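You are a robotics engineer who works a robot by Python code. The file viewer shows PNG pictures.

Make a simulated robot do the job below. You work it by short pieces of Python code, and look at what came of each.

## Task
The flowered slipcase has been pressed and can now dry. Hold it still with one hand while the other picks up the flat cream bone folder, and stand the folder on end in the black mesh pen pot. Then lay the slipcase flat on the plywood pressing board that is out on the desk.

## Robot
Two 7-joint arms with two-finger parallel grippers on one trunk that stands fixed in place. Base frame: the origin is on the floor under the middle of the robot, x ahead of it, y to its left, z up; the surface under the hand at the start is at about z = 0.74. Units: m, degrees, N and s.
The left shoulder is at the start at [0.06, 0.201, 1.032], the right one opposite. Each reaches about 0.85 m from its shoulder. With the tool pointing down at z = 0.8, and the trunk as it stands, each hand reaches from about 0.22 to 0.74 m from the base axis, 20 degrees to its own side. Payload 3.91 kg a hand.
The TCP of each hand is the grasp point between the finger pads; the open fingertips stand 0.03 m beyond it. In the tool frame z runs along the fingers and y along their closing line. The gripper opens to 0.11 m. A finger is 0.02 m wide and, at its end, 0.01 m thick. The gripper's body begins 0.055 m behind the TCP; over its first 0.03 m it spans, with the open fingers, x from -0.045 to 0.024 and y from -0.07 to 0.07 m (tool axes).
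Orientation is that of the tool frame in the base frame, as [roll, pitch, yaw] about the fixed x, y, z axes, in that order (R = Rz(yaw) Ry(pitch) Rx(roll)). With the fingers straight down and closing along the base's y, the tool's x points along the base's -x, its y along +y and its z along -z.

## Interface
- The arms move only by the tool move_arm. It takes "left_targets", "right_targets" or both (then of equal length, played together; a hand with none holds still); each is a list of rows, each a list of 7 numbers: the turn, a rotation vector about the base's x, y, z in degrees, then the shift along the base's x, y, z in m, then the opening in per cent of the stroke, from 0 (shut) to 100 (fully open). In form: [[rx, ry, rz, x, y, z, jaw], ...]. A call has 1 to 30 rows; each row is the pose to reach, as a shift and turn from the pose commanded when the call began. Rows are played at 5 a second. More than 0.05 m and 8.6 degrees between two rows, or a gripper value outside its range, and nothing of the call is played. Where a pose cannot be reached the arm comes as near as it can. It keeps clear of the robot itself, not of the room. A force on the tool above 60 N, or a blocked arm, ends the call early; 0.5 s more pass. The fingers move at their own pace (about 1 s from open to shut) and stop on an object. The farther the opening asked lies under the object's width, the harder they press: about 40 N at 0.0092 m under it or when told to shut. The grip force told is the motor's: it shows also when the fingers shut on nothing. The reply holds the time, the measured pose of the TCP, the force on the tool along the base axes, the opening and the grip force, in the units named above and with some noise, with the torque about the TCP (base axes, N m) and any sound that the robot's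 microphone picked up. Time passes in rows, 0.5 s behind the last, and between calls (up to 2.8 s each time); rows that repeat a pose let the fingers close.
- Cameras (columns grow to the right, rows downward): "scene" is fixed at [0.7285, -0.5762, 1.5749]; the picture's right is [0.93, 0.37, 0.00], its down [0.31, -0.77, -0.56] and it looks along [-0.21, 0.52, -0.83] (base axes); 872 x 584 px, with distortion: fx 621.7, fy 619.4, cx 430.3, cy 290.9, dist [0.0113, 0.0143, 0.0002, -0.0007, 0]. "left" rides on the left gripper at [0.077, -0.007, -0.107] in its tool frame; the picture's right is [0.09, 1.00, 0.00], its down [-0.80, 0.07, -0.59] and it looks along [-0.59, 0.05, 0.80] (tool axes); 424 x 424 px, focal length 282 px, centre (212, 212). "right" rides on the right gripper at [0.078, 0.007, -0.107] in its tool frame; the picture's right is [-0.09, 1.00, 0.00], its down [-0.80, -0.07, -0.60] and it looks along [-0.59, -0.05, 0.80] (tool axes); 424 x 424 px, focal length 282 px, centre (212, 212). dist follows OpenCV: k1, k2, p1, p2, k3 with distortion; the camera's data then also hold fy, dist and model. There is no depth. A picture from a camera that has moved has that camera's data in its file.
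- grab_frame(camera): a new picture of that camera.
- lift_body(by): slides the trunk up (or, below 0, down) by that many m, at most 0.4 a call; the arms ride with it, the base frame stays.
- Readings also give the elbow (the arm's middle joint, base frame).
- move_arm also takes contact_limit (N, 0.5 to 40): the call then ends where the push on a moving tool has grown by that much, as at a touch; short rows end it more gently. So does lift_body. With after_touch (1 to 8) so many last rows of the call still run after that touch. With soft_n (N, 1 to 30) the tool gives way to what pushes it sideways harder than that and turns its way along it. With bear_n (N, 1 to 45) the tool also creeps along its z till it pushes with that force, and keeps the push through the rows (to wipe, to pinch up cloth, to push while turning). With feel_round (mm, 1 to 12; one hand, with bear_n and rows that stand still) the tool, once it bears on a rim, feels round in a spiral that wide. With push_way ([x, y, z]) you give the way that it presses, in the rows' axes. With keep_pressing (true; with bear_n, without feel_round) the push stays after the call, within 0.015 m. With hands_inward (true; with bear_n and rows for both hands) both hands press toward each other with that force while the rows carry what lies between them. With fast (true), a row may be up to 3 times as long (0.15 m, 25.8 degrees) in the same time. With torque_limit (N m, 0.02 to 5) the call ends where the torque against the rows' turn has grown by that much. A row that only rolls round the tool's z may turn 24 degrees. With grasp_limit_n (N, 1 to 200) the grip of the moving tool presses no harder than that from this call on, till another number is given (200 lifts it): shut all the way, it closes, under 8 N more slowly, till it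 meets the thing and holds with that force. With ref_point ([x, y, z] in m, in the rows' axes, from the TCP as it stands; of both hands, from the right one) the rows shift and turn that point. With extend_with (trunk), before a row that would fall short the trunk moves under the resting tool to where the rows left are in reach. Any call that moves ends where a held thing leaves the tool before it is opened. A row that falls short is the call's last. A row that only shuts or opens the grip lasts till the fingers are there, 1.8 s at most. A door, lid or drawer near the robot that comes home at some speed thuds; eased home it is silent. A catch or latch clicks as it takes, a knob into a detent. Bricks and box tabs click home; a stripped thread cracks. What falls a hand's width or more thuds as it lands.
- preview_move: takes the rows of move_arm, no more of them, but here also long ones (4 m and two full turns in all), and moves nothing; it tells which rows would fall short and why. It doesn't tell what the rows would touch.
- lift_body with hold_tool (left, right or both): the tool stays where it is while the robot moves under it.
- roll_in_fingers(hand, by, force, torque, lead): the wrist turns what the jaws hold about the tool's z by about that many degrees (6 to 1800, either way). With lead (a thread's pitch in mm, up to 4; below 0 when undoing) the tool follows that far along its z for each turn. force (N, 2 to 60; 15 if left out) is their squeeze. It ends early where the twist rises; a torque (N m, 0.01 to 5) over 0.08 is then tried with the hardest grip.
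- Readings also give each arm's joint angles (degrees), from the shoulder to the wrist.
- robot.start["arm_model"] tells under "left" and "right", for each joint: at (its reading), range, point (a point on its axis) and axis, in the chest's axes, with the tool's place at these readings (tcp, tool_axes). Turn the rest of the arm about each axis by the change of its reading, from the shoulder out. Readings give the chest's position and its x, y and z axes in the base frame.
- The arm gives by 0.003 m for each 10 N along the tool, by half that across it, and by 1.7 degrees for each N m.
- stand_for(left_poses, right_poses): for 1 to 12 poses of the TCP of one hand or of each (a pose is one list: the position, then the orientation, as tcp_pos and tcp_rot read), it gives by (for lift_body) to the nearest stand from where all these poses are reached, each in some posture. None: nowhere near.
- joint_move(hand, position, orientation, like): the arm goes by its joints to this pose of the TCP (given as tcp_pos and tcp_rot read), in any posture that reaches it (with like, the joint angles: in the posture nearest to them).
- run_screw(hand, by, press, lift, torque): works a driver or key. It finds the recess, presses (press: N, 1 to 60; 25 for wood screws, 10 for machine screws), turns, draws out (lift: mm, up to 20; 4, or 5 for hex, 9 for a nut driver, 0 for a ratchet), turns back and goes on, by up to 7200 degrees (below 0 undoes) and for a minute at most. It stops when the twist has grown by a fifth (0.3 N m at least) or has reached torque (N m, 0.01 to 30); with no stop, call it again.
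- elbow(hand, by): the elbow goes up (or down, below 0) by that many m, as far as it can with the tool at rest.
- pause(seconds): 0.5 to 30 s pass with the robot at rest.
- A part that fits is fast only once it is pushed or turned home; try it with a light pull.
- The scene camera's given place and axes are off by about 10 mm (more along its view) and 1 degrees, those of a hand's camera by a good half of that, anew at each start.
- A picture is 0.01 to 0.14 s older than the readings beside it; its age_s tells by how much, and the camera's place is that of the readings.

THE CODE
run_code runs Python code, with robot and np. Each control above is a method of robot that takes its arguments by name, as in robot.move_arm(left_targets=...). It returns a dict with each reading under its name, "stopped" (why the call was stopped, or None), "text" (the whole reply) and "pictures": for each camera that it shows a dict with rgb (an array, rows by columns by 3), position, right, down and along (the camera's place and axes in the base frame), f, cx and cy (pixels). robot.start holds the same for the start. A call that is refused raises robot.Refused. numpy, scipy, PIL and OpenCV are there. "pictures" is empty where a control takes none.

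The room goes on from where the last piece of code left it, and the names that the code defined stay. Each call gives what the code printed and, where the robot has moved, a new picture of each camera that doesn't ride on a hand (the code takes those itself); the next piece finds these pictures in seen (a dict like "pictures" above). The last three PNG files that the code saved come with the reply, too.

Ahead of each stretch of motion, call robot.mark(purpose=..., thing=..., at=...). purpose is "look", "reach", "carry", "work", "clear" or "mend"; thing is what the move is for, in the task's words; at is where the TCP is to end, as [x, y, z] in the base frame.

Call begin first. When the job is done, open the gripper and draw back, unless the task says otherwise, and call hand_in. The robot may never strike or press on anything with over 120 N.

Request:
begin()

```text
The code runs in /workdir/runs/start0.
t: 0.0
left_tcp_pos: [0.5035, 0.1053, 1.0668]
left_tcp_rot: [-180.0, 0.1, -180.0]
left_wrist_force: [-0.4, 0.5, -0.1]
left_ft_torque: [-0.01, 0.03, 0.0]
left_width: 0.1098
left_grasp_force: 0.1
left_joint angles: [-22.4, 31.5, -1.6, 76.3, -18.1, 80.0, 25.3]
left_elbow: [0.2221, 0.2355, 1.3251]
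right_tcp_pos: [0.4361, -0.3321, 1.1575]
right_tcp_rot: [179.9, 0.0, -179.9]
right_wrist_force: [-0.5, 0.0, 0.1]
right_ft_torque: [-0.03, -0.01, 0.03]
right_width: 0.1101
right_grasp_force: 0.0
right_joint angles: [26.9, 12.3, 32.3, 74.8, -26.6, 95.9, 2.4]
right_elbow: [0.1227, -0.3454, 1.3294]
trunk travel left (down, up): [-0.476, 0.114]
chest position: [0.0016, -0.0004, 1.0322]
chest axes: [[1.0, -0.0002, -0.0018], [0.0002, 1.0, 0.0006], [0.0018, -0.0006, 1.0]]
at 0 s; pictures: scene
```

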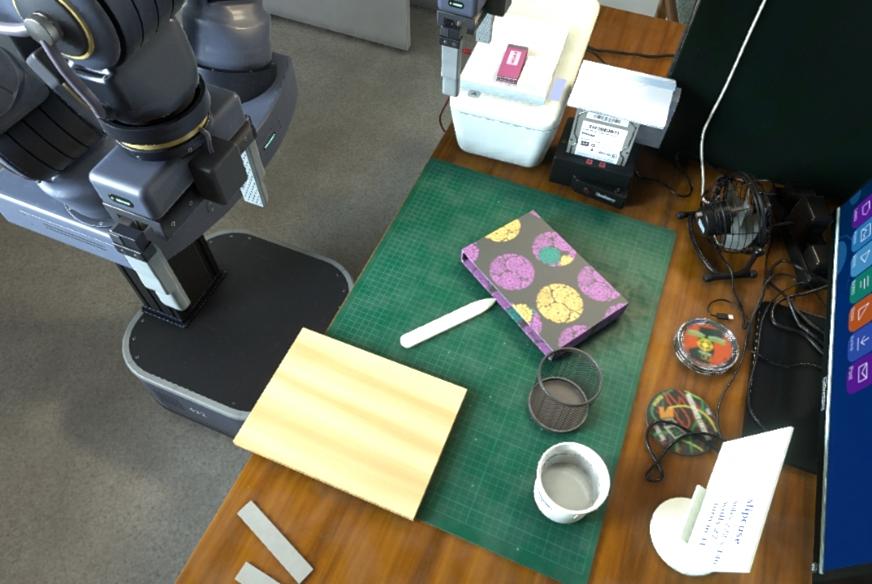

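```python
from PIL import Image
import cv2
print(robot.start.keys())
print({k:(v if k!='rgb' else v.shape) for k,v in robot.start['pictures']['scene'].items()})
S0=robot.start['pictures']['scene']
fl=robot.grab_frame(camera='left'); fr=robot.grab_frame(camera='right')
print(fl.keys())
L0=fl['pictures']['left'];R0=fr['pictures']['right']
print({k:(v if k!='rgb' else v.shape) for k,v in L0.items()})
Image.fromarray(np.hstack([L0['rgb'],R0['rgb']])).resize((1696,848),Image.LANCZOS).save('h.png')
Image.fromarray(S0['rgb'][180:460,370:680]).resize((1240,1120),Image.LANCZOS).save('s.png')
print(robot.start['arm_model'])
```

```text
dict_keys(['stopped', 'text', 't', 'left_tcp_pos', 'left_tcp_rot', 'left_wrist_force', 'left_ft_torque', 'left_width', 'left_grasp_force', 'left_joint angles', 'left_elbow', 'right_tcp_pos', 'right_tcp_rot', 'right_wrist_force', 'right_ft_torque', 'right_width', 'right_grasp_force', 'right_joint angles', 'right_elbow', 'trunk travel left (down, up)', 'chest position', 'chest axes', 'pictures', 'arm_model'])
{'position': array([ 0.7285, -0.5762,  1.5749]), 'right': array([0.9274, 0.3741, 0.    ]), 'down': array([ 0.3093, -0.767 , -0.5622]), 'along': array([-0.2103,  0.5214, -0.827 ]), 'f': 621.7, 'cx': 430.3, 'cy': 290.9, 'fy': 619.4, 'dist': array([ 0.0113,  0.0143,  0.0002, -0.0007,  0.    ]), 'model': 'radial', 'age_s': 0.103, 'rgb': (584, 872, 3)}
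dict_keys(['stopped', 'text', 'taken', 'pictures'])
{'position': array([0.428 , 0.0971, 1.1739]), 'right': array([-0.0881,  0.9962,  0.0011]), 'down': array([0.8014, 0.0702, 0.5939]), 'along': array([ 0.5916,  0.0532, -0.8045]), 'f': 281.6, 'cx': 212.0, 'cy': 212.0, 'age_s': 0.03, 'rgb': (424, 424, 3)}
{'left': {'at': [-22.41, 31.49, -1.64, 76.34, -18.12, 80.05, 25.33], 'range': [[-129.0, 129.0], [-84.0, 118.0], [-147.0, 147.0], [2.0, 152.0], [-164.0, 164.0], [-115.0, 115.0], [-172.0, 172.0]], 'point': [[0.0584, 0.1467, -0.1509], [0.0581, 0.202, 0.0002], [0.1069, 0.2127, 0.0884], [0.2208, 0.2378, 0.2943], [0.3097, 0.1957, 0.2773], [0.4987, 0.1062, 0.2413], [0.4989, 0.1062, 0.1713]], 'axis': [[-0.0017, 0.3435, 0.9392], [0.3819, 0.8682, -0.3168], [-0.4813, -0.1058, -0.8701], [0.3591, 0.8818, -0.3058], [-0.8907, 0.4217, 0.1701], [0.428, 0.9038, 0.0006], [-0.0028, 0.0006, 1.0]], 'slides': [False, False, False, False, False, False, False], 'tcp': [0.4993, 0.1061, 0.0363], 'tool_axes': [[-1.0, 0.0002, -0.0028], [0.0002, 1.0, -0.0006], [0.0028, -0.0006, -1.0]]}, 'right': {'at': [26.92, 12.26, 32.33, 74.81, -26.63, 95.89, 2.42], 'range': [[-129.0, 129.0], [-84.0, 118.0], [-147.0, 147.0], [2.0, 152.0], [-164.0, 164.0], [-115.0, 115.0], [-172.0, 172.0]], 'point': [[0.0584, -0.1457, -0.1508], [0.0581, -0.2008, 0.0004], [0.0771, -0.2439, 0.0902], [0.1216, -0.3444, 0.2998], [0.2208, -0.3403, 0.3103], [0.4316, -0.3315, 0.3326], [0.4318, -0.3315, 0.2626]], 'axis': [[0.0017, 0.3424, -0.9396], [0.4522, 0.8378, 0.3061], [0.1878, -0.4249, 0.8856], [-0.0842, 0.8913, 0.4455], [0.9936, 0.0413, 0.1051], [-0.0416, 0.9991, -0.0002], [0.0026, -0.0001, -1.0]], 'slides': [False, False, False, False, False, False, False], 'tcp': [0.4321, -0.3315, 0.1276], 'tool_axes': [[-1.0, 0.0006, -0.0026], [0.0006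, 1.0, -0.0001], [0.0026, -0.0001, -1.0]]}}
at 0 s; pictures: h.png, s.png
```

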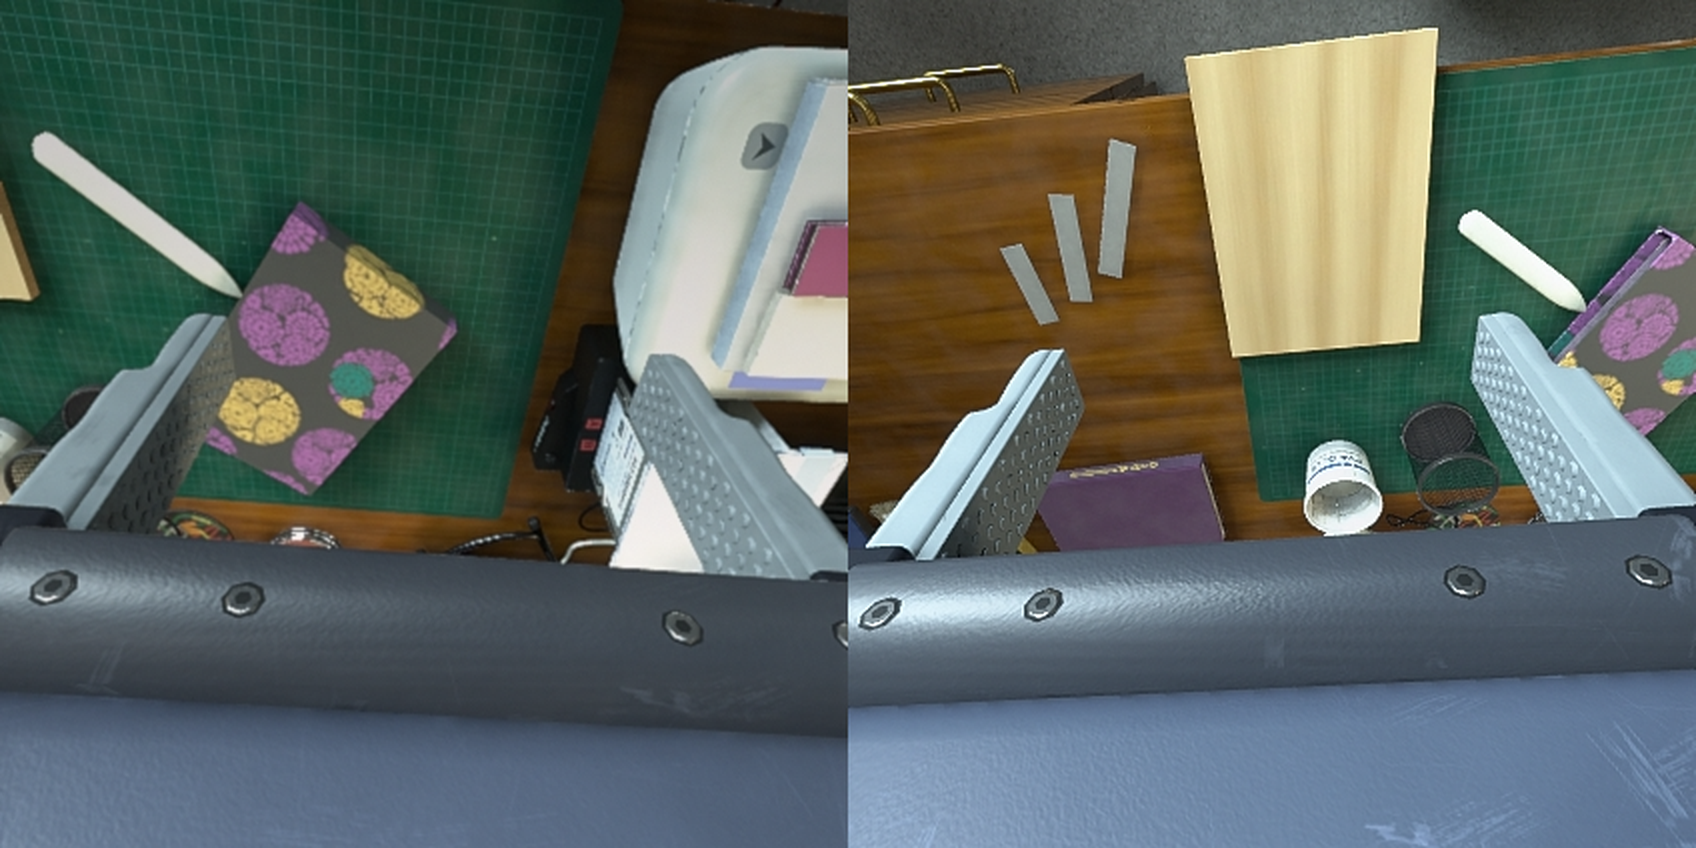

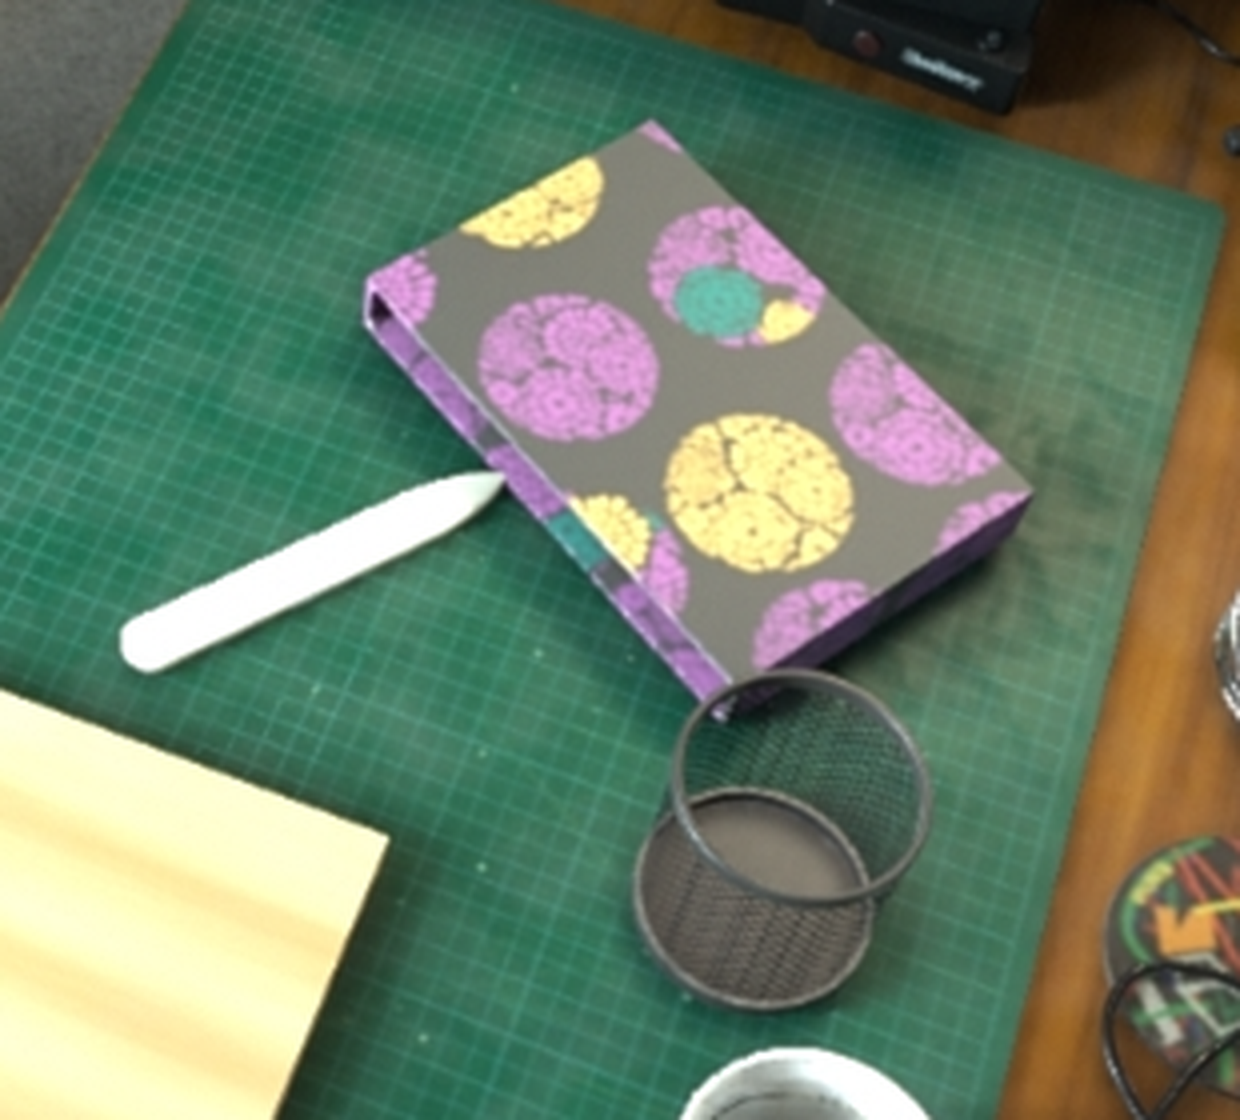

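```python
from PIL import ImageDraw
def crop(P,x0,y0,x1,y1,s,name,grid=10):
    im=Image.fromarray(P['rgb'][y0:y1,x0:x1]).resize(((x1-x0)*s,(y1-y0)*s),Image.BICUBIC)
    d=ImageDraw.Draw(im)
    if grid:
        for x in range((x0//grid+1)*grid,x1,grid):
            X=(x-x0+.5)*s
            d.line([(X,0),(X,8)],fill=(255,0,0)); 
            if x%(2*grid)==0: d.text((X-8,9),str(x),fill=(255,255,0))
            for y in range((y0//grid+1)*grid,y1,grid):
                Y=(y-y0+.5)*s
                d.ellipse([X-1,Y-1,X+1,Y+1],fill=(255,0,0))
        for y in range((y0//grid+1)*grid,y1,grid):
            Y=(y-y0+.5)*s
            d.line([(0,Y),(8,Y)],fill=(255,0,0)); 
            if y%(2*grid)==0: d.text((10,Y-5),str(y),fill=(255,255,0))
    im.save(name)
crop(S0,390,195,640,445,5,'a.png')
crop(L0,0,50,250,270,5,'b.png')
crop(R0,160,0,424,280,4,'c.png')
```

```text
at 0 s; pictures: a.png, b.png, c.png
```

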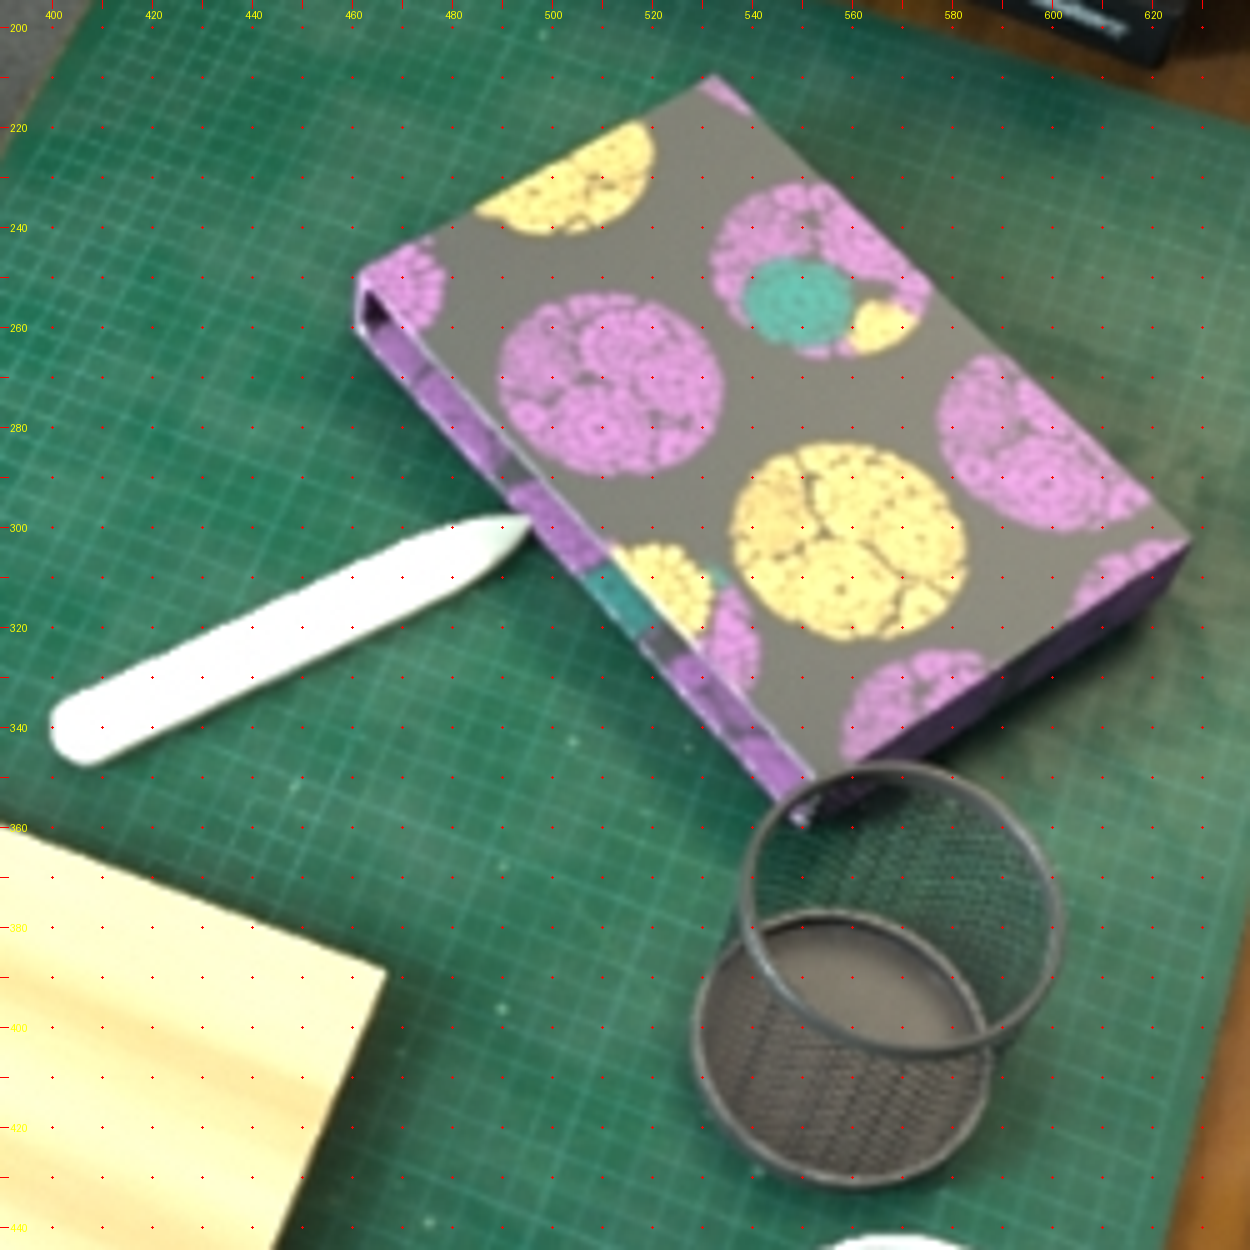

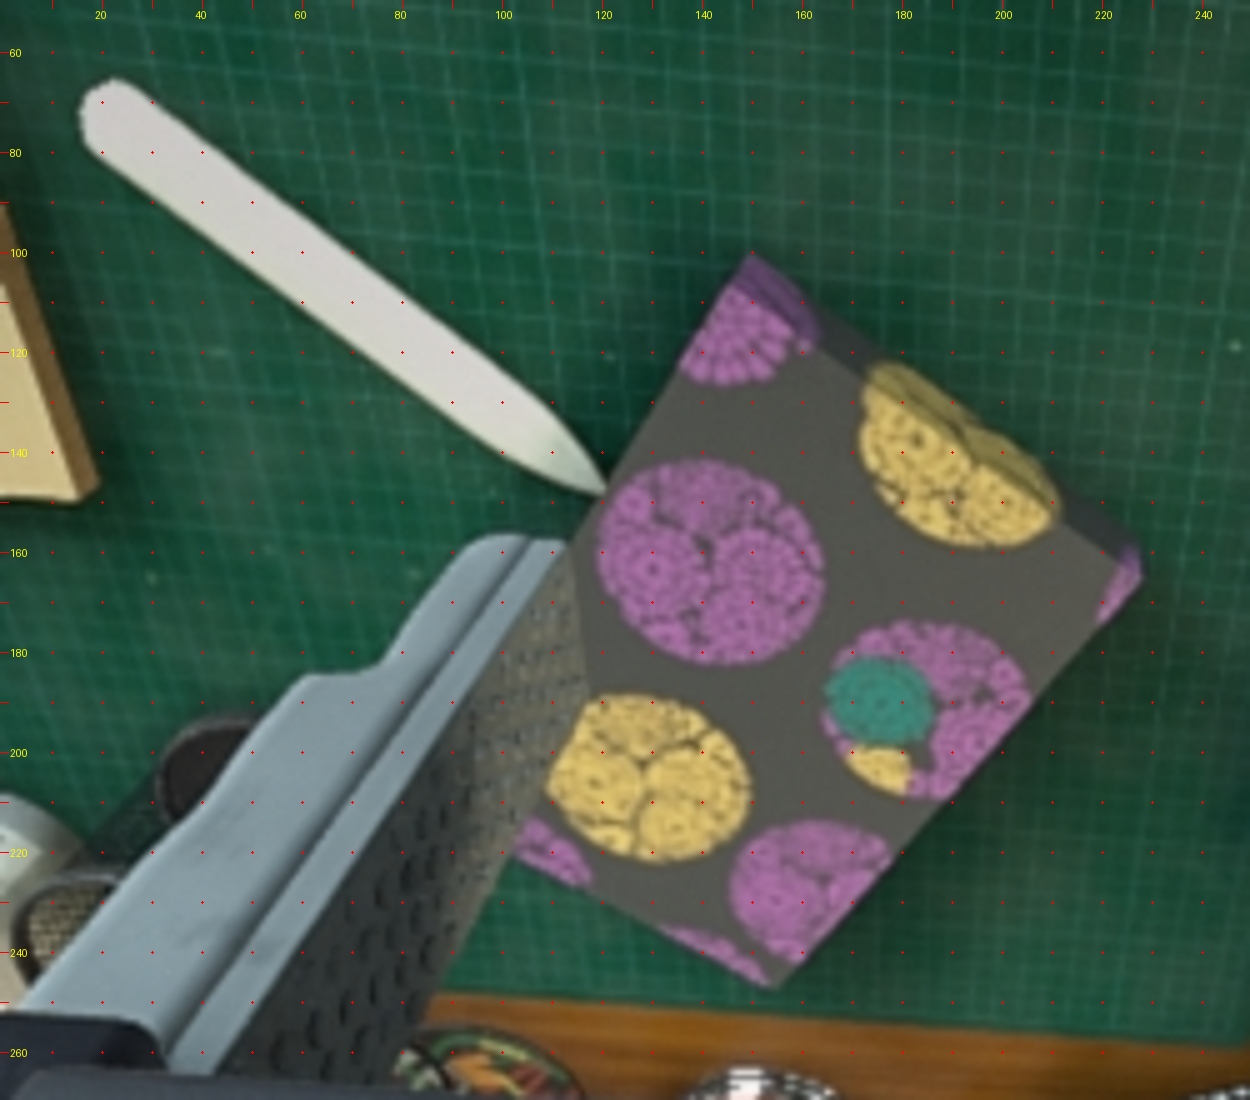

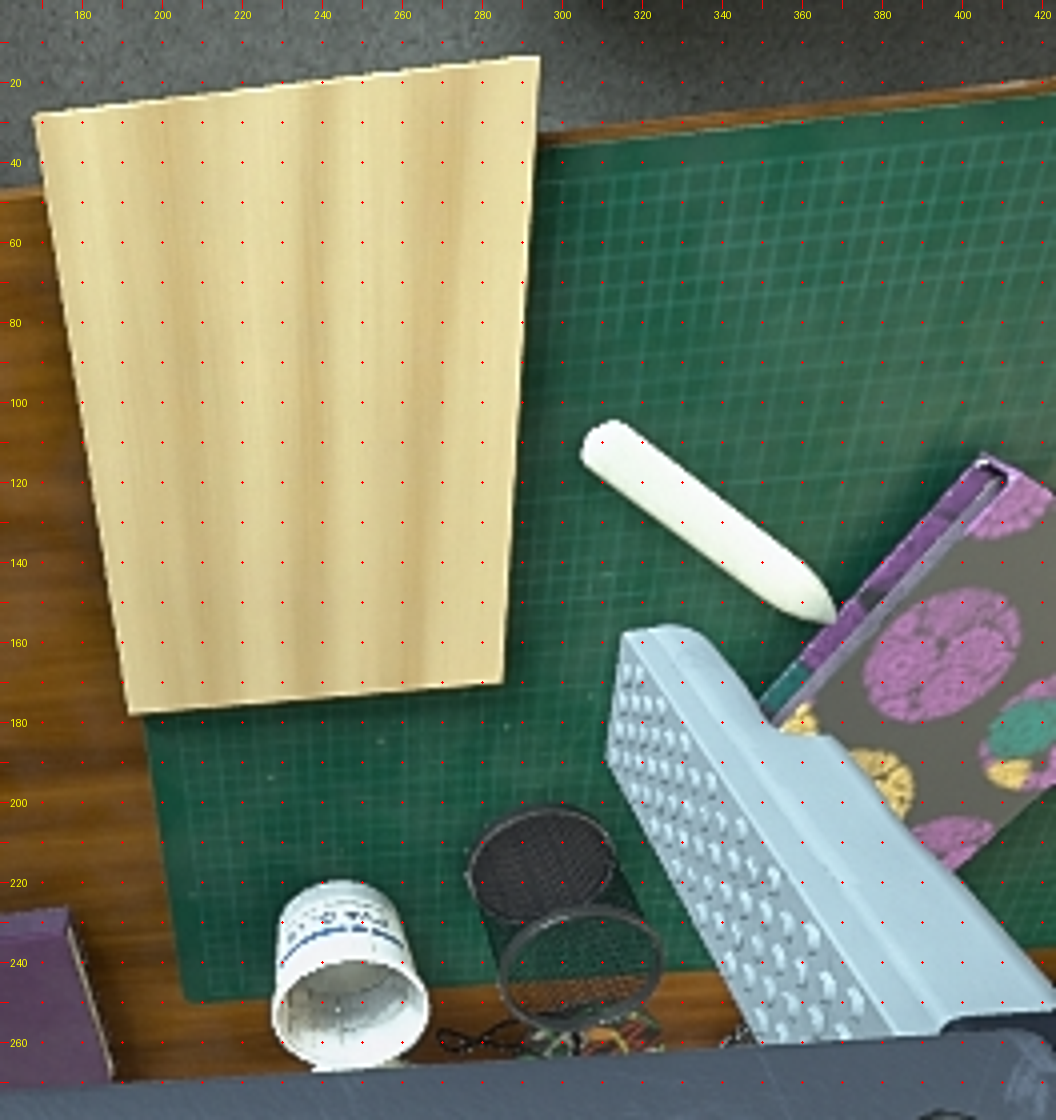

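```python
from scipy.spatial.transform import Rotation as Rot
from scipy.optimize import least_squares
np.set_printoptions(precision=4,suppress=True,linewidth=160)
def ray(P,u,v):
    if 'dist' in P:
        K=np.array([[P['f'],0,P['cx']],[0,P['fy'],P['cy']],[0,0,1]])
        x,y=cv2.undistortPoints(np.array([[[u,v]]],float),K,np.array(P['dist']))[0,0]
    else: x,y=(u-P['cx'])/P['f'],(v-P['cy'])/P['f']
    d=np.array(P['along'])+x*np.array(P['right'])+y*np.array(P['down'])
    return np.array(P['position']),d/np.linalg.norm(d)
def onz(P,u,v,z):
    o,d=ray(P,u,v); return o+d*(z-o[2])/d[2]
def proj(P,X):
    X=np.atleast_2d(X)-P['position']
    x=X@P['right']/(X@P['along']);y=X@P['down']/(X@P['along'])
    if 'dist' in P:
        k1,k2,p1,p2,k3=P['dist'];r=x*x+y*y;a=1+k1*r+k2*r*r
        x,y=x*a+2*p1*x*y+p2*(r+2*x*x),y*a+p1*(r+2*y*y)+2*p2*x*y
    return np.squeeze(np.c_[P['cx']+P['f']*x,P['cy']+P.get('fy',P['f'])*y])
def tri(obs):
    A=np.zeros((3,3));b=np.zeros(3)
    for P,u,v in obs:
        o,d=ray(P,u,v);M=np.eye(3)-np.outer(d,d);A+=M;b+=M@o
    X=np.linalg.solve(A,b)
    return X,[np.round(proj(P,X)-[u,v],1) for P,u,v in obs]
pts={
'A top':{'S':(461.3,249),'L':(146,106.5),'R':(413,117.5)},
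'A bot':{'S':(460.3,260),'L':(150,100),'R':(405,112.5)},
'B top':{'S':(532.3,209.3),'L':(228,165)},
'C top':{'S':(627.8,302.3),'L':(154,247)},
'tip':{'S':(496,298.7),'L':(121,147.5),'R':(368.5,154.5)},
'butt':{'S':(401.5,343.5),'L':(17.5,68.5),'R':(307,107)},
'teal':{'S':(549,254.7),'L':(175.5,189.7)},
'purple':{'S':(511.5,271),'L':(141.8,162),'R':(395,163)},
'smally':{'S':(565.5,259.5),'L':(176,203),'R':(411.5,192.7)},
'board_fl':{'S':(466.8,388.7),'L':(15,150),'R':(285.2,170)},
'board_fr':{'S':(414,519),'R':(191.5,178)},
'board_nl':{'S':(303.5,327.5),'R':(294.5,13.3)},
'board_nr':{'S':(233,441),'R':(167.5,28)},
'dot1':{'S':(504,343),'L':(30,165)},
'dot2':{'S':(490,396.3),'R':(286,181)},
'dot3':{'S':(475.3,439),'R':(254.5,184.7)},
'dot4':{'S':(498,201.5),'L':(246.5,118.5)},
'dot5':{'S':(448.3,352),'R':(311,143)},
'pottop':{'S':(569.8,376),'R':(304.7,241.7)},
'potbot':{'S':(557.8,404.5),'R':(295,215.7)},
}
cams={'S':S0,'L':L0,'R':R0}
for k,o in pts.items():
    print(k,*tri([(cams[c],*uv) for c,uv in o.items()]))
```

```text
A top [0.546  0.0145 0.7762] [array([0.9, 4.7]), array([-2.1, -2.2]), array([ 6.5, -0. ])]
A bot [0.5455 0.015  0.7476] [array([1. , 3.9]), array([-1.9, -1.7]), array([ 5.4, -0.4])]
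B top [0.624 0.14  0.785] [array([-0.6,  0.3]), array([0.4, 0.7])]
C top [0.8136 0.0196 0.7772] [array([-0.3,  0.2]), array([0.2, 0.3])]
tip [ 0.6239 -0.034   0.7478] [array([0.8, 2.8]), array([-1.5, -1.1]), array([ 3.4, -0.1])]
butt [ 0.5191 -0.1652  0.7473] [array([2.1, 3.4]), array([-3.8, -2.6]), array([ 3.8, -0.9])]
teal [0.6769 0.0599 0.782 ] [array([-0.3,  0.1]), array([0.2, 0.3])]
purple [0.6326 0.0051 0.7764] [array([0. , 3.1]), array([-0.9, -0.8]), array([3.7, 0.4])]
smally [0.7055 0.0592 0.7763] [array([-0.2,  3.1]), array([-0.6, -0.6]), array([3.6, 0.7])]
board_fl [ 0.6375 -0.2003  0.7567] [array([2.7, 1.9]), array([-3., -2.]), array([ 2.2, -0.6])]
board_fr [ 0.6344 -0.3949  0.7648] [array([ 0.8, -0.8]), array([-0.6, -0.2])]
board_nl [ 0.3792 -0.213   0.7881] [array([-1.3,  1.2]), array([1.7, 0.8])]
board_nr [ 0.378  -0.3953  0.7843] [array([ 2., -1.]), array([-1.8, -1.2])]
dot1 [ 0.6511 -0.1433  0.806 ] [array([-9.8,  1.8]), array([6. , 8.6])]
dot2 [ 0.6669 -0.1986  0.754 ] [array([-0.8,  1.2]), array([1. , 0.4])]
dot3 [ 0.6691 -0.2652  0.7543] [array([-0.3,  0.4]), array([0.3, 0.2])]
dot4 [0.5594 0.1606 0.7575] [array([-0.3,  0.1]), array([0.2, 0.4])]
dot5 [ 0.5862 -0.1567  0.7573] [array([-1.2,  1.8]), array([1.7, 0.6])]
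pottop [ 0.7606 -0.1729  0.8407] [array([-0.9,  1.6]), array([1.2, 0.5])]
potbot [ 0.7605 -0.1729  0.7529] [array([-0.4,  0.6]), array([0.4, 0.2])]
at 0 s; pictures: none, as the robot has not moved
```

```python
def adj(P,p):
    Q=dict(P); B=np.array([P['right'],P['down'],P['along']]).T
    u,_,vt=np.linalg.svd(B);B=u@vt
    B2=B@Rot.from_rotvec(p[3:6]).as_matrix()
    Q['position']=np.array(P['position'])+B@p[:3]
    Q['right'],Q['down'],Q['along']=B2.T
    return Q
crop(S0,220,310,480,530,5,'a.png')
crop(S0,400,140,700,300,4,'b.png')
crop(S0,480,400,700,584,5,'c.png')
```

```text
at 0 s; pictures: a.png, b.png, c.png
```

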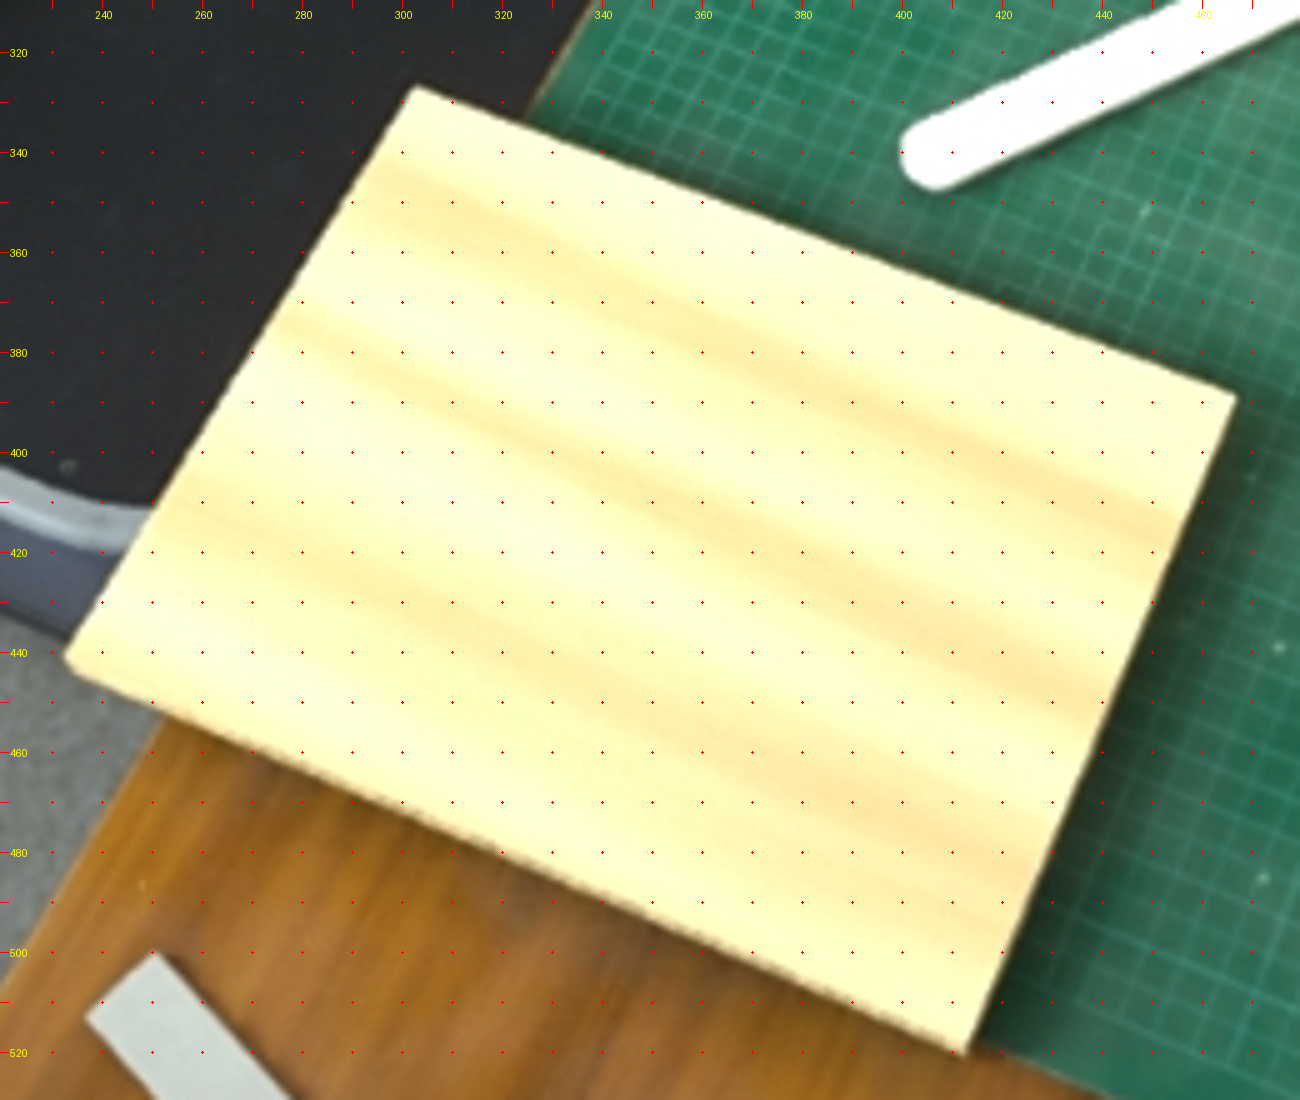

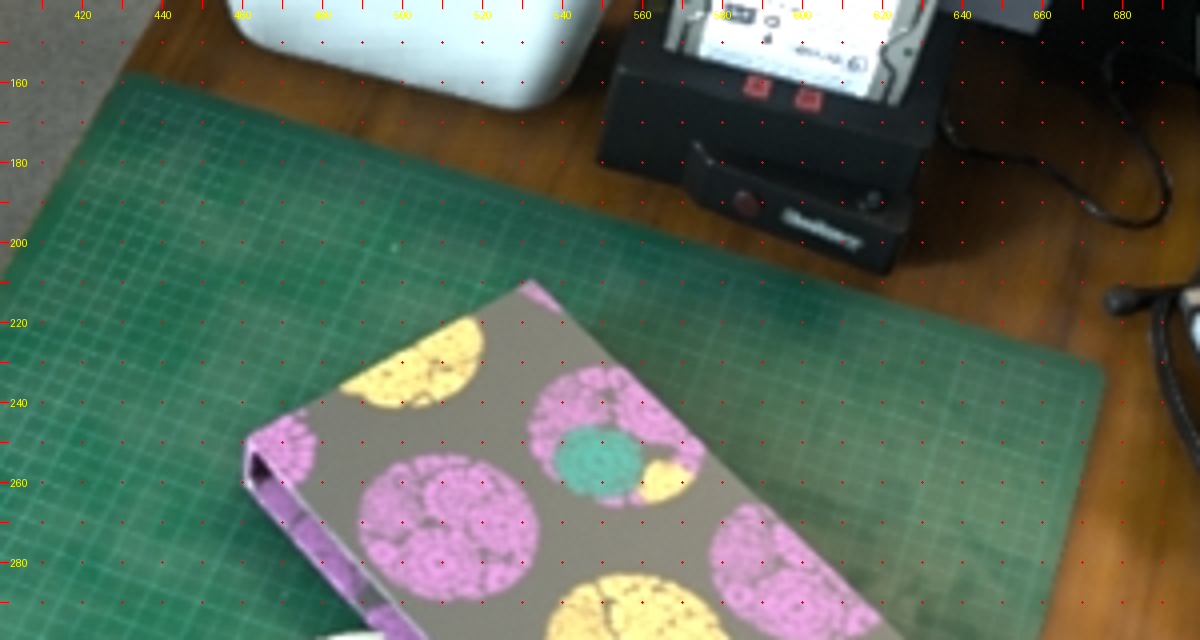

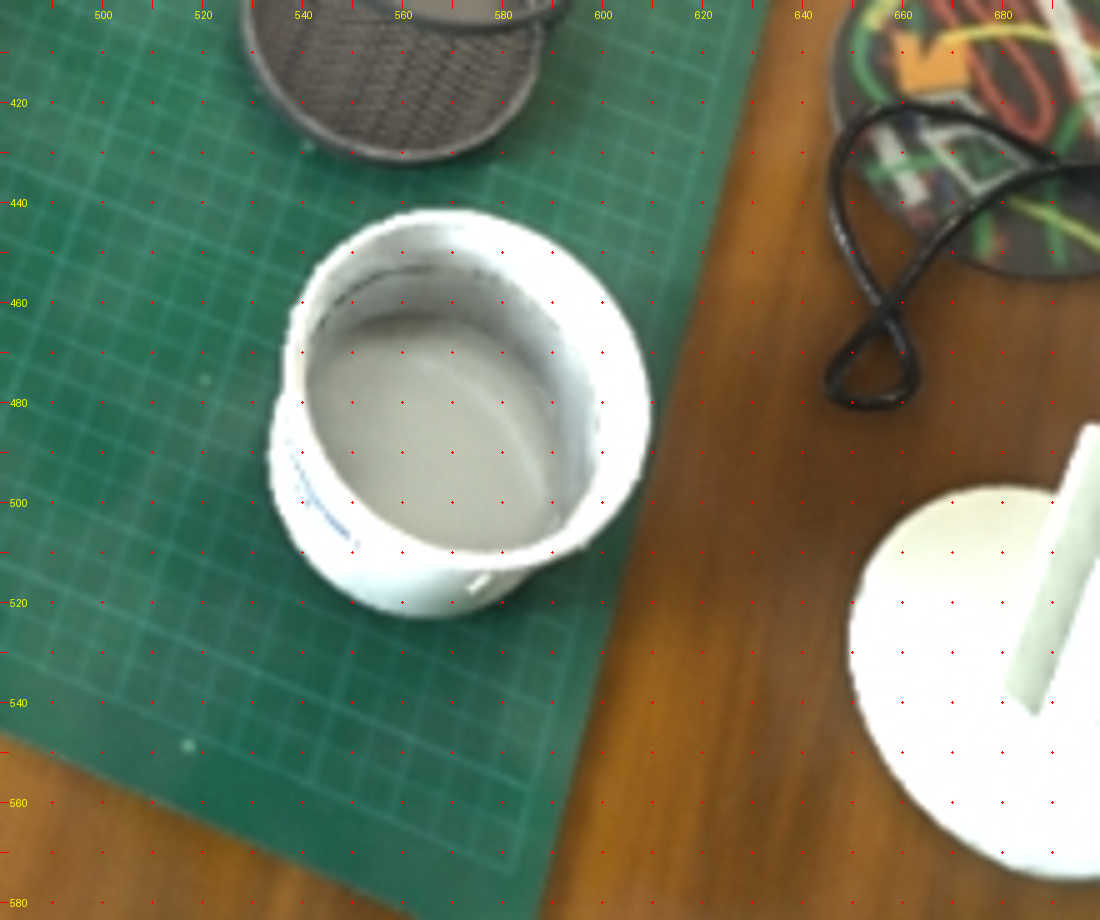

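```python
pts.pop('dot1')
pts['board_nl']['S']=(302.3,326);pts['board_nr']['S']=(231.7,440.3);pts['board_fr']['S']=(412.5,516.5)
pts['dot6']={'S':(472.2,485),'R':(227,193.7)}
pts['matfl']={'S':(676.5,231),'L':(251.5,259)}
pts['strip1']={'S':(251,499.3),'R':(143.7,72)}
pts['strip2']={'S':(236.3,512.3),'R':(131,69.5)}
groups={'mat':['dot2','dot3','dot4','dot5','dot6','matfl'],'board':['board_fl','board_fr','board_nl','board_nr']}
names=list(pts)
X0=np.array([tri([(cams[c],*uv) for c,uv in pts[k].items()])[0] for k in names])
def res(p):
    C={c:adj(cams[c],p[6*i:6*i+6]) for i,c in enumerate('SLR')}
    X=dict(zip(names,p[20:].reshape(-1,3)))
    r=[]
    for k in names:
        s=1.5 if k in('butt','tip','board_fr','matfl','strip1','strip2') else 0.5
        for c,uv in pts[k].items(): r+=list((proj(C[c],X[k])-uv)/s)
    r+=list(p[0:3]/[.006,.006,.012])+list(p[3:6]/np.radians(.6))
    for i in (6,12): r+=list(p[i:i+3]/[.0035,.0035,.006])+list(p[i+3:i+6]/np.radians(.4))
    r+=[(X[k][2]-p[18])/.0003 for k in groups['mat']]+[(X[k][2]-p[19])/.0005 for k in groups['board']]
    r+=[(X[k][2]-p[18])/.002 for k in ('strip1','strip2')]
    r+=[(p[18]-.742)/.004]
    r+=list((X['pottop'][:2]-X['potbot'][:2])/.001)
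    return np.array(r)
sol=least_squares(res,np.r_[np.zeros(18),.745,.76,X0.ravel()],x_scale=.01)
p=sol.x;print(sol.cost)
for i in range(3):print(p[6*i:6*i+3],np.degrees(p[6*i+3:6*i+6]))
print(p[18:20])
corr={c:p[6*i:6*i+6] for i,c in enumerate('SLR')}
C={c:adj(cams[c],corr[c]) for c in 'SLR'}
X=dict(zip(names,p[20:].reshape(-1,3)))
for k in names: print(k,X[k],[np.round(proj(C[c],X[k])-uv,1) for c,uv in pts[k].items()])
def ortho(P,z,x0=.33,x1=.9,y0=-.45,y1=.3,s=1600):
    xs=np.arange(x1,x0,-1/s);ys=np.arange(y1,y0,-1/s)
    G=np.stack([*np.meshgrid(xs,ys,indexing='ij'),np.full((len(xs),len(ys)),z)],-1)
    uv=proj(P,G.reshape(-1,3)).reshape(len(xs),len(ys),2).astype(np.float32)
    im=Image.fromarray(cv2.remap(P['rgb'],uv[...,0],uv[...,1],cv2.INTER_CUBIC))
    d=ImageDraw.Draw(im)
    g=.05 if s<2500 else .02
    for x in np.arange(np.ceil(x0/g)*g,x1,g):
        d.text((2,(x1-x)*s-5),'%.2f'%x,fill=(255,255,0))
        for y in np.arange(np.ceil(y0/g)*g,y1,g):
            a,b=(y1-y)*s,(x1-x)*s;d.ellipse([a-1.5,b-1.5,a+1.5,b+1.5],fill=(255,0,0))
    for y in np.arange(np.ceil(y0/g)*g,y1,g): d.text(((y1-y)*s-10,2),'%.2f'%y,fill=(255,255,0))
    return im
ortho(C['S'],p[18]).save('a.png')
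```

```text
11.277296210301737
[0.0007 0.0032 0.014 ] [-0.4812  0.248  -0.9418]
[-0.0007 -0.0006 -0.0023] [ 0.0146 -0.0993 -0.0388]
[ 0.0009  0.002  -0.0055] [ 0.1978 -0.1047  0.3413]
[0.7402 0.7531]
A top [0.5488 0.0137 0.7704] [array([0.2, 0.6]), array([-0.2, -0.3]), array([0.7, 0.2])]
A bot [0.5482 0.0144 0.7413] [array([ 0.1, -0. ]), array([-0.1,  0.1]), array([-0. , -0.2])]
B top [0.628  0.1391 0.7723] [array([ 0.1, -0.1]), array([-0.1, -0.1])]
C top [0.8169 0.0166 0.7731] [array([-0.1,  0. ]), array([0.1, 0.1])]
tip [ 0.6271 -0.0353  0.743 ] [array([-0.2, -0.3]), array([0.2, 0.2]), array([-0.5, -0. ])]
butt [ 0.522  -0.1671  0.7417] [array([-0.9, -0.1]), array([0.3, 0.3]), array([-0.1,  0.5])]
teal [0.6812 0.0569 0.7731] [array([-0.,  0.]), array([0., 0.])]
purple [0.6355 0.0039 0.7722] [array([-0.4, -0.3]), array([0.4, 0.3]), array([-0.5,  0.1])]
smally [0.7081 0.058  0.7732] [array([ 0., -0.]), array([-0.,  0.]), array([-0. , -0.1])]
board_fl [ 0.641  -0.2024  0.7531] [array([ 0.1, -0.2]), array([-0.1, -0.2]), array([-0.2,  0.2])]
board_fr [ 0.6402 -0.3937  0.7532] [array([-0.1,  0.4]), array([ 0.7, -0.2])]
board_nl [ 0.3773 -0.2033  0.7532] [array([0.1, 0.2]), array([ 0.1, -0.1])]
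board_nr [ 0.3776 -0.3958  0.7531] [array([-0.,  0.]), array([0., 0.])]
dot2 [ 0.6744 -0.1953  0.7402] [array([0. , 0.1]), array([ 0.1, -0.1])]
dot3 [ 0.6771 -0.2629  0.7402] [array([0. , 0.1]), array([ 0.1, -0.1])]
dot4 [0.5628 0.1613 0.7402] [array([ 0.1, -0. ]), array([-0. , -0.1])]
dot5 [ 0.5928 -0.1517  0.7402] [array([-0.1, -0.1]), array([-0.1,  0.1])]
pottop [ 0.7661 -0.1718  0.8356] [array([0.2, 0.1]), array([ 0.2, -0.1])]
potbot [ 0.7667 -0.1716  0.7454] [array([-0.1, -0.3]), array([-0.5, -0.1])]
dot6 [ 0.6949 -0.3235  0.7402] [array([-0.1,  0.1]), array([0.2, 0.1])]
matfl [0.8653 0.2197 0.7402] [array([ 0.3, -0.7]), array([-0.7, -0.3])]
strip1 [ 0.4372 -0.4504  0.7397] [array([-0.4, -0.5]), array([-0.3,  0.7])]
strip2 [ 0.43   -0.4714  0.7401] [array([ 0.5, -0.3]), array([-0.8, -0.2])]
at 0 s; pictures: a.png
```

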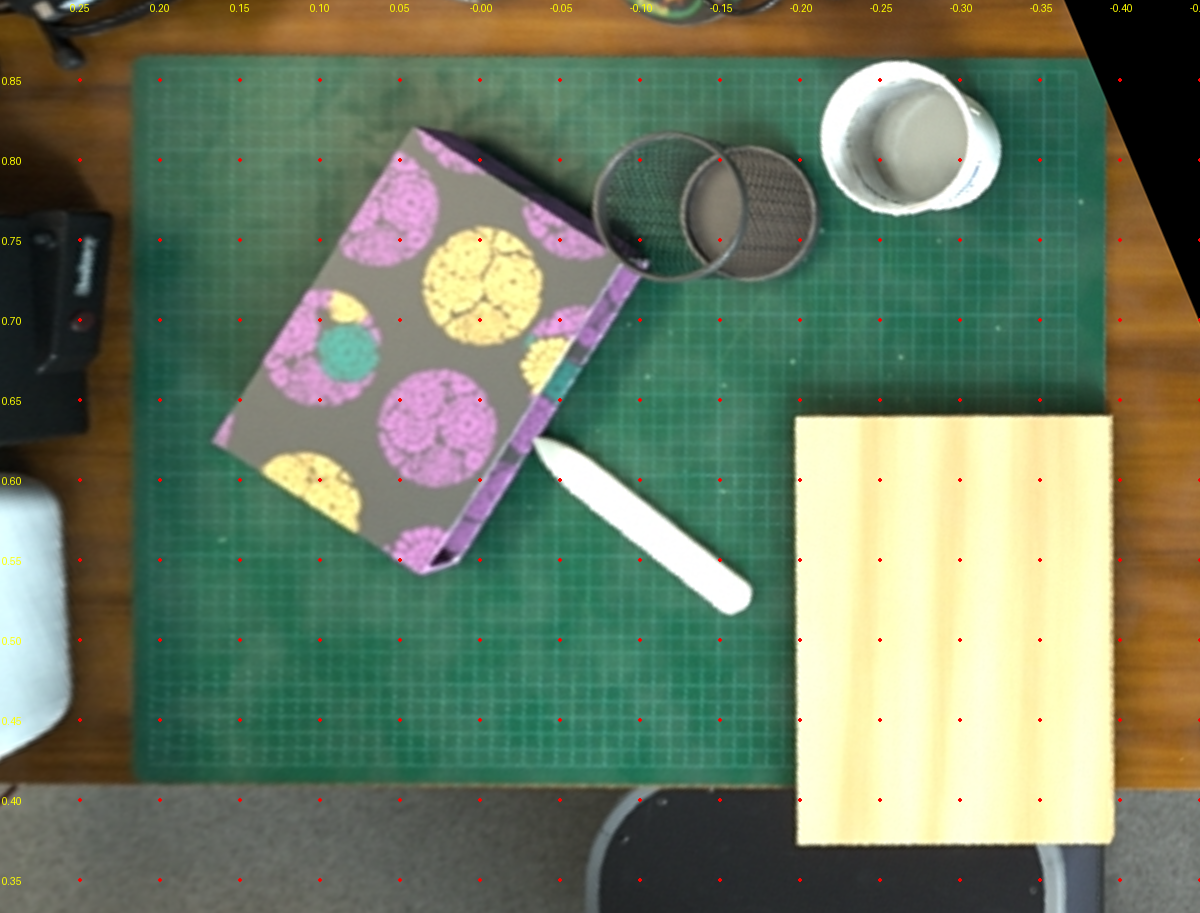

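```python
a=ortho(C['S'],.745,.49,.66,-.2,0,3500);b=ortho(C['L'],.745,.49,.66,-.2,0,3500)
Image.fromarray(np.hstack([a,b])).save('a.png')
a=ortho(C['S'],.772,.52,.84,-.13,.16,2600);b=ortho(C['L'],.772,.52,.84,-.13,.16,2600)
Image.fromarray(np.hstack([a,b])).save('b.png')
RD=Rot.from_matrix(np.diag([-1.,1,-1]))
def Rz(a): return Rot.from_euler('z',a,degrees=True)
def Ry(a): return Rot.from_euler('y',a,degrees=True)
def Rx(a): return Rot.from_euler('x',a,degrees=True)
def pose(p,R): return [float(v) for v in list(p)+list(R.as_euler('xyz',degrees=True))]
n=np.array([np.cos(np.radians(57.2)),np.sin(np.radians(57.2)),0]);e=np.array([n[1],-n[0],0])
cc=np.array([.683,.015,0])
Z=np.array([0,0,1.])
Lp=[pose(cc+.045*n+.80*Z,Rz(-122.8)*RD),pose(cc+.095*n+.776*Z,Rz(-122.8)*RD),pose(cc+.095*n+.83*Z,Rz(-122.8)*RD),pose([.515,-.215,.79],Rz(-90)*RD)]
Rp=[pose([.594,-.077,.771],Rz(51)*RD),pose(cc-.09*n+.776*Z,Rz(57.2)*RD),pose([.515,-.383,.79],Rz(90)*RD),pose([.76,-.172,.87],Rz(20)*Ry(-75)*RD)]
print(robot.stand_for(left_poses=Lp,right_poses=Rp)['text'])
```

```text
by: None
at 0 s; pictures: scene, a.png, b.png
```

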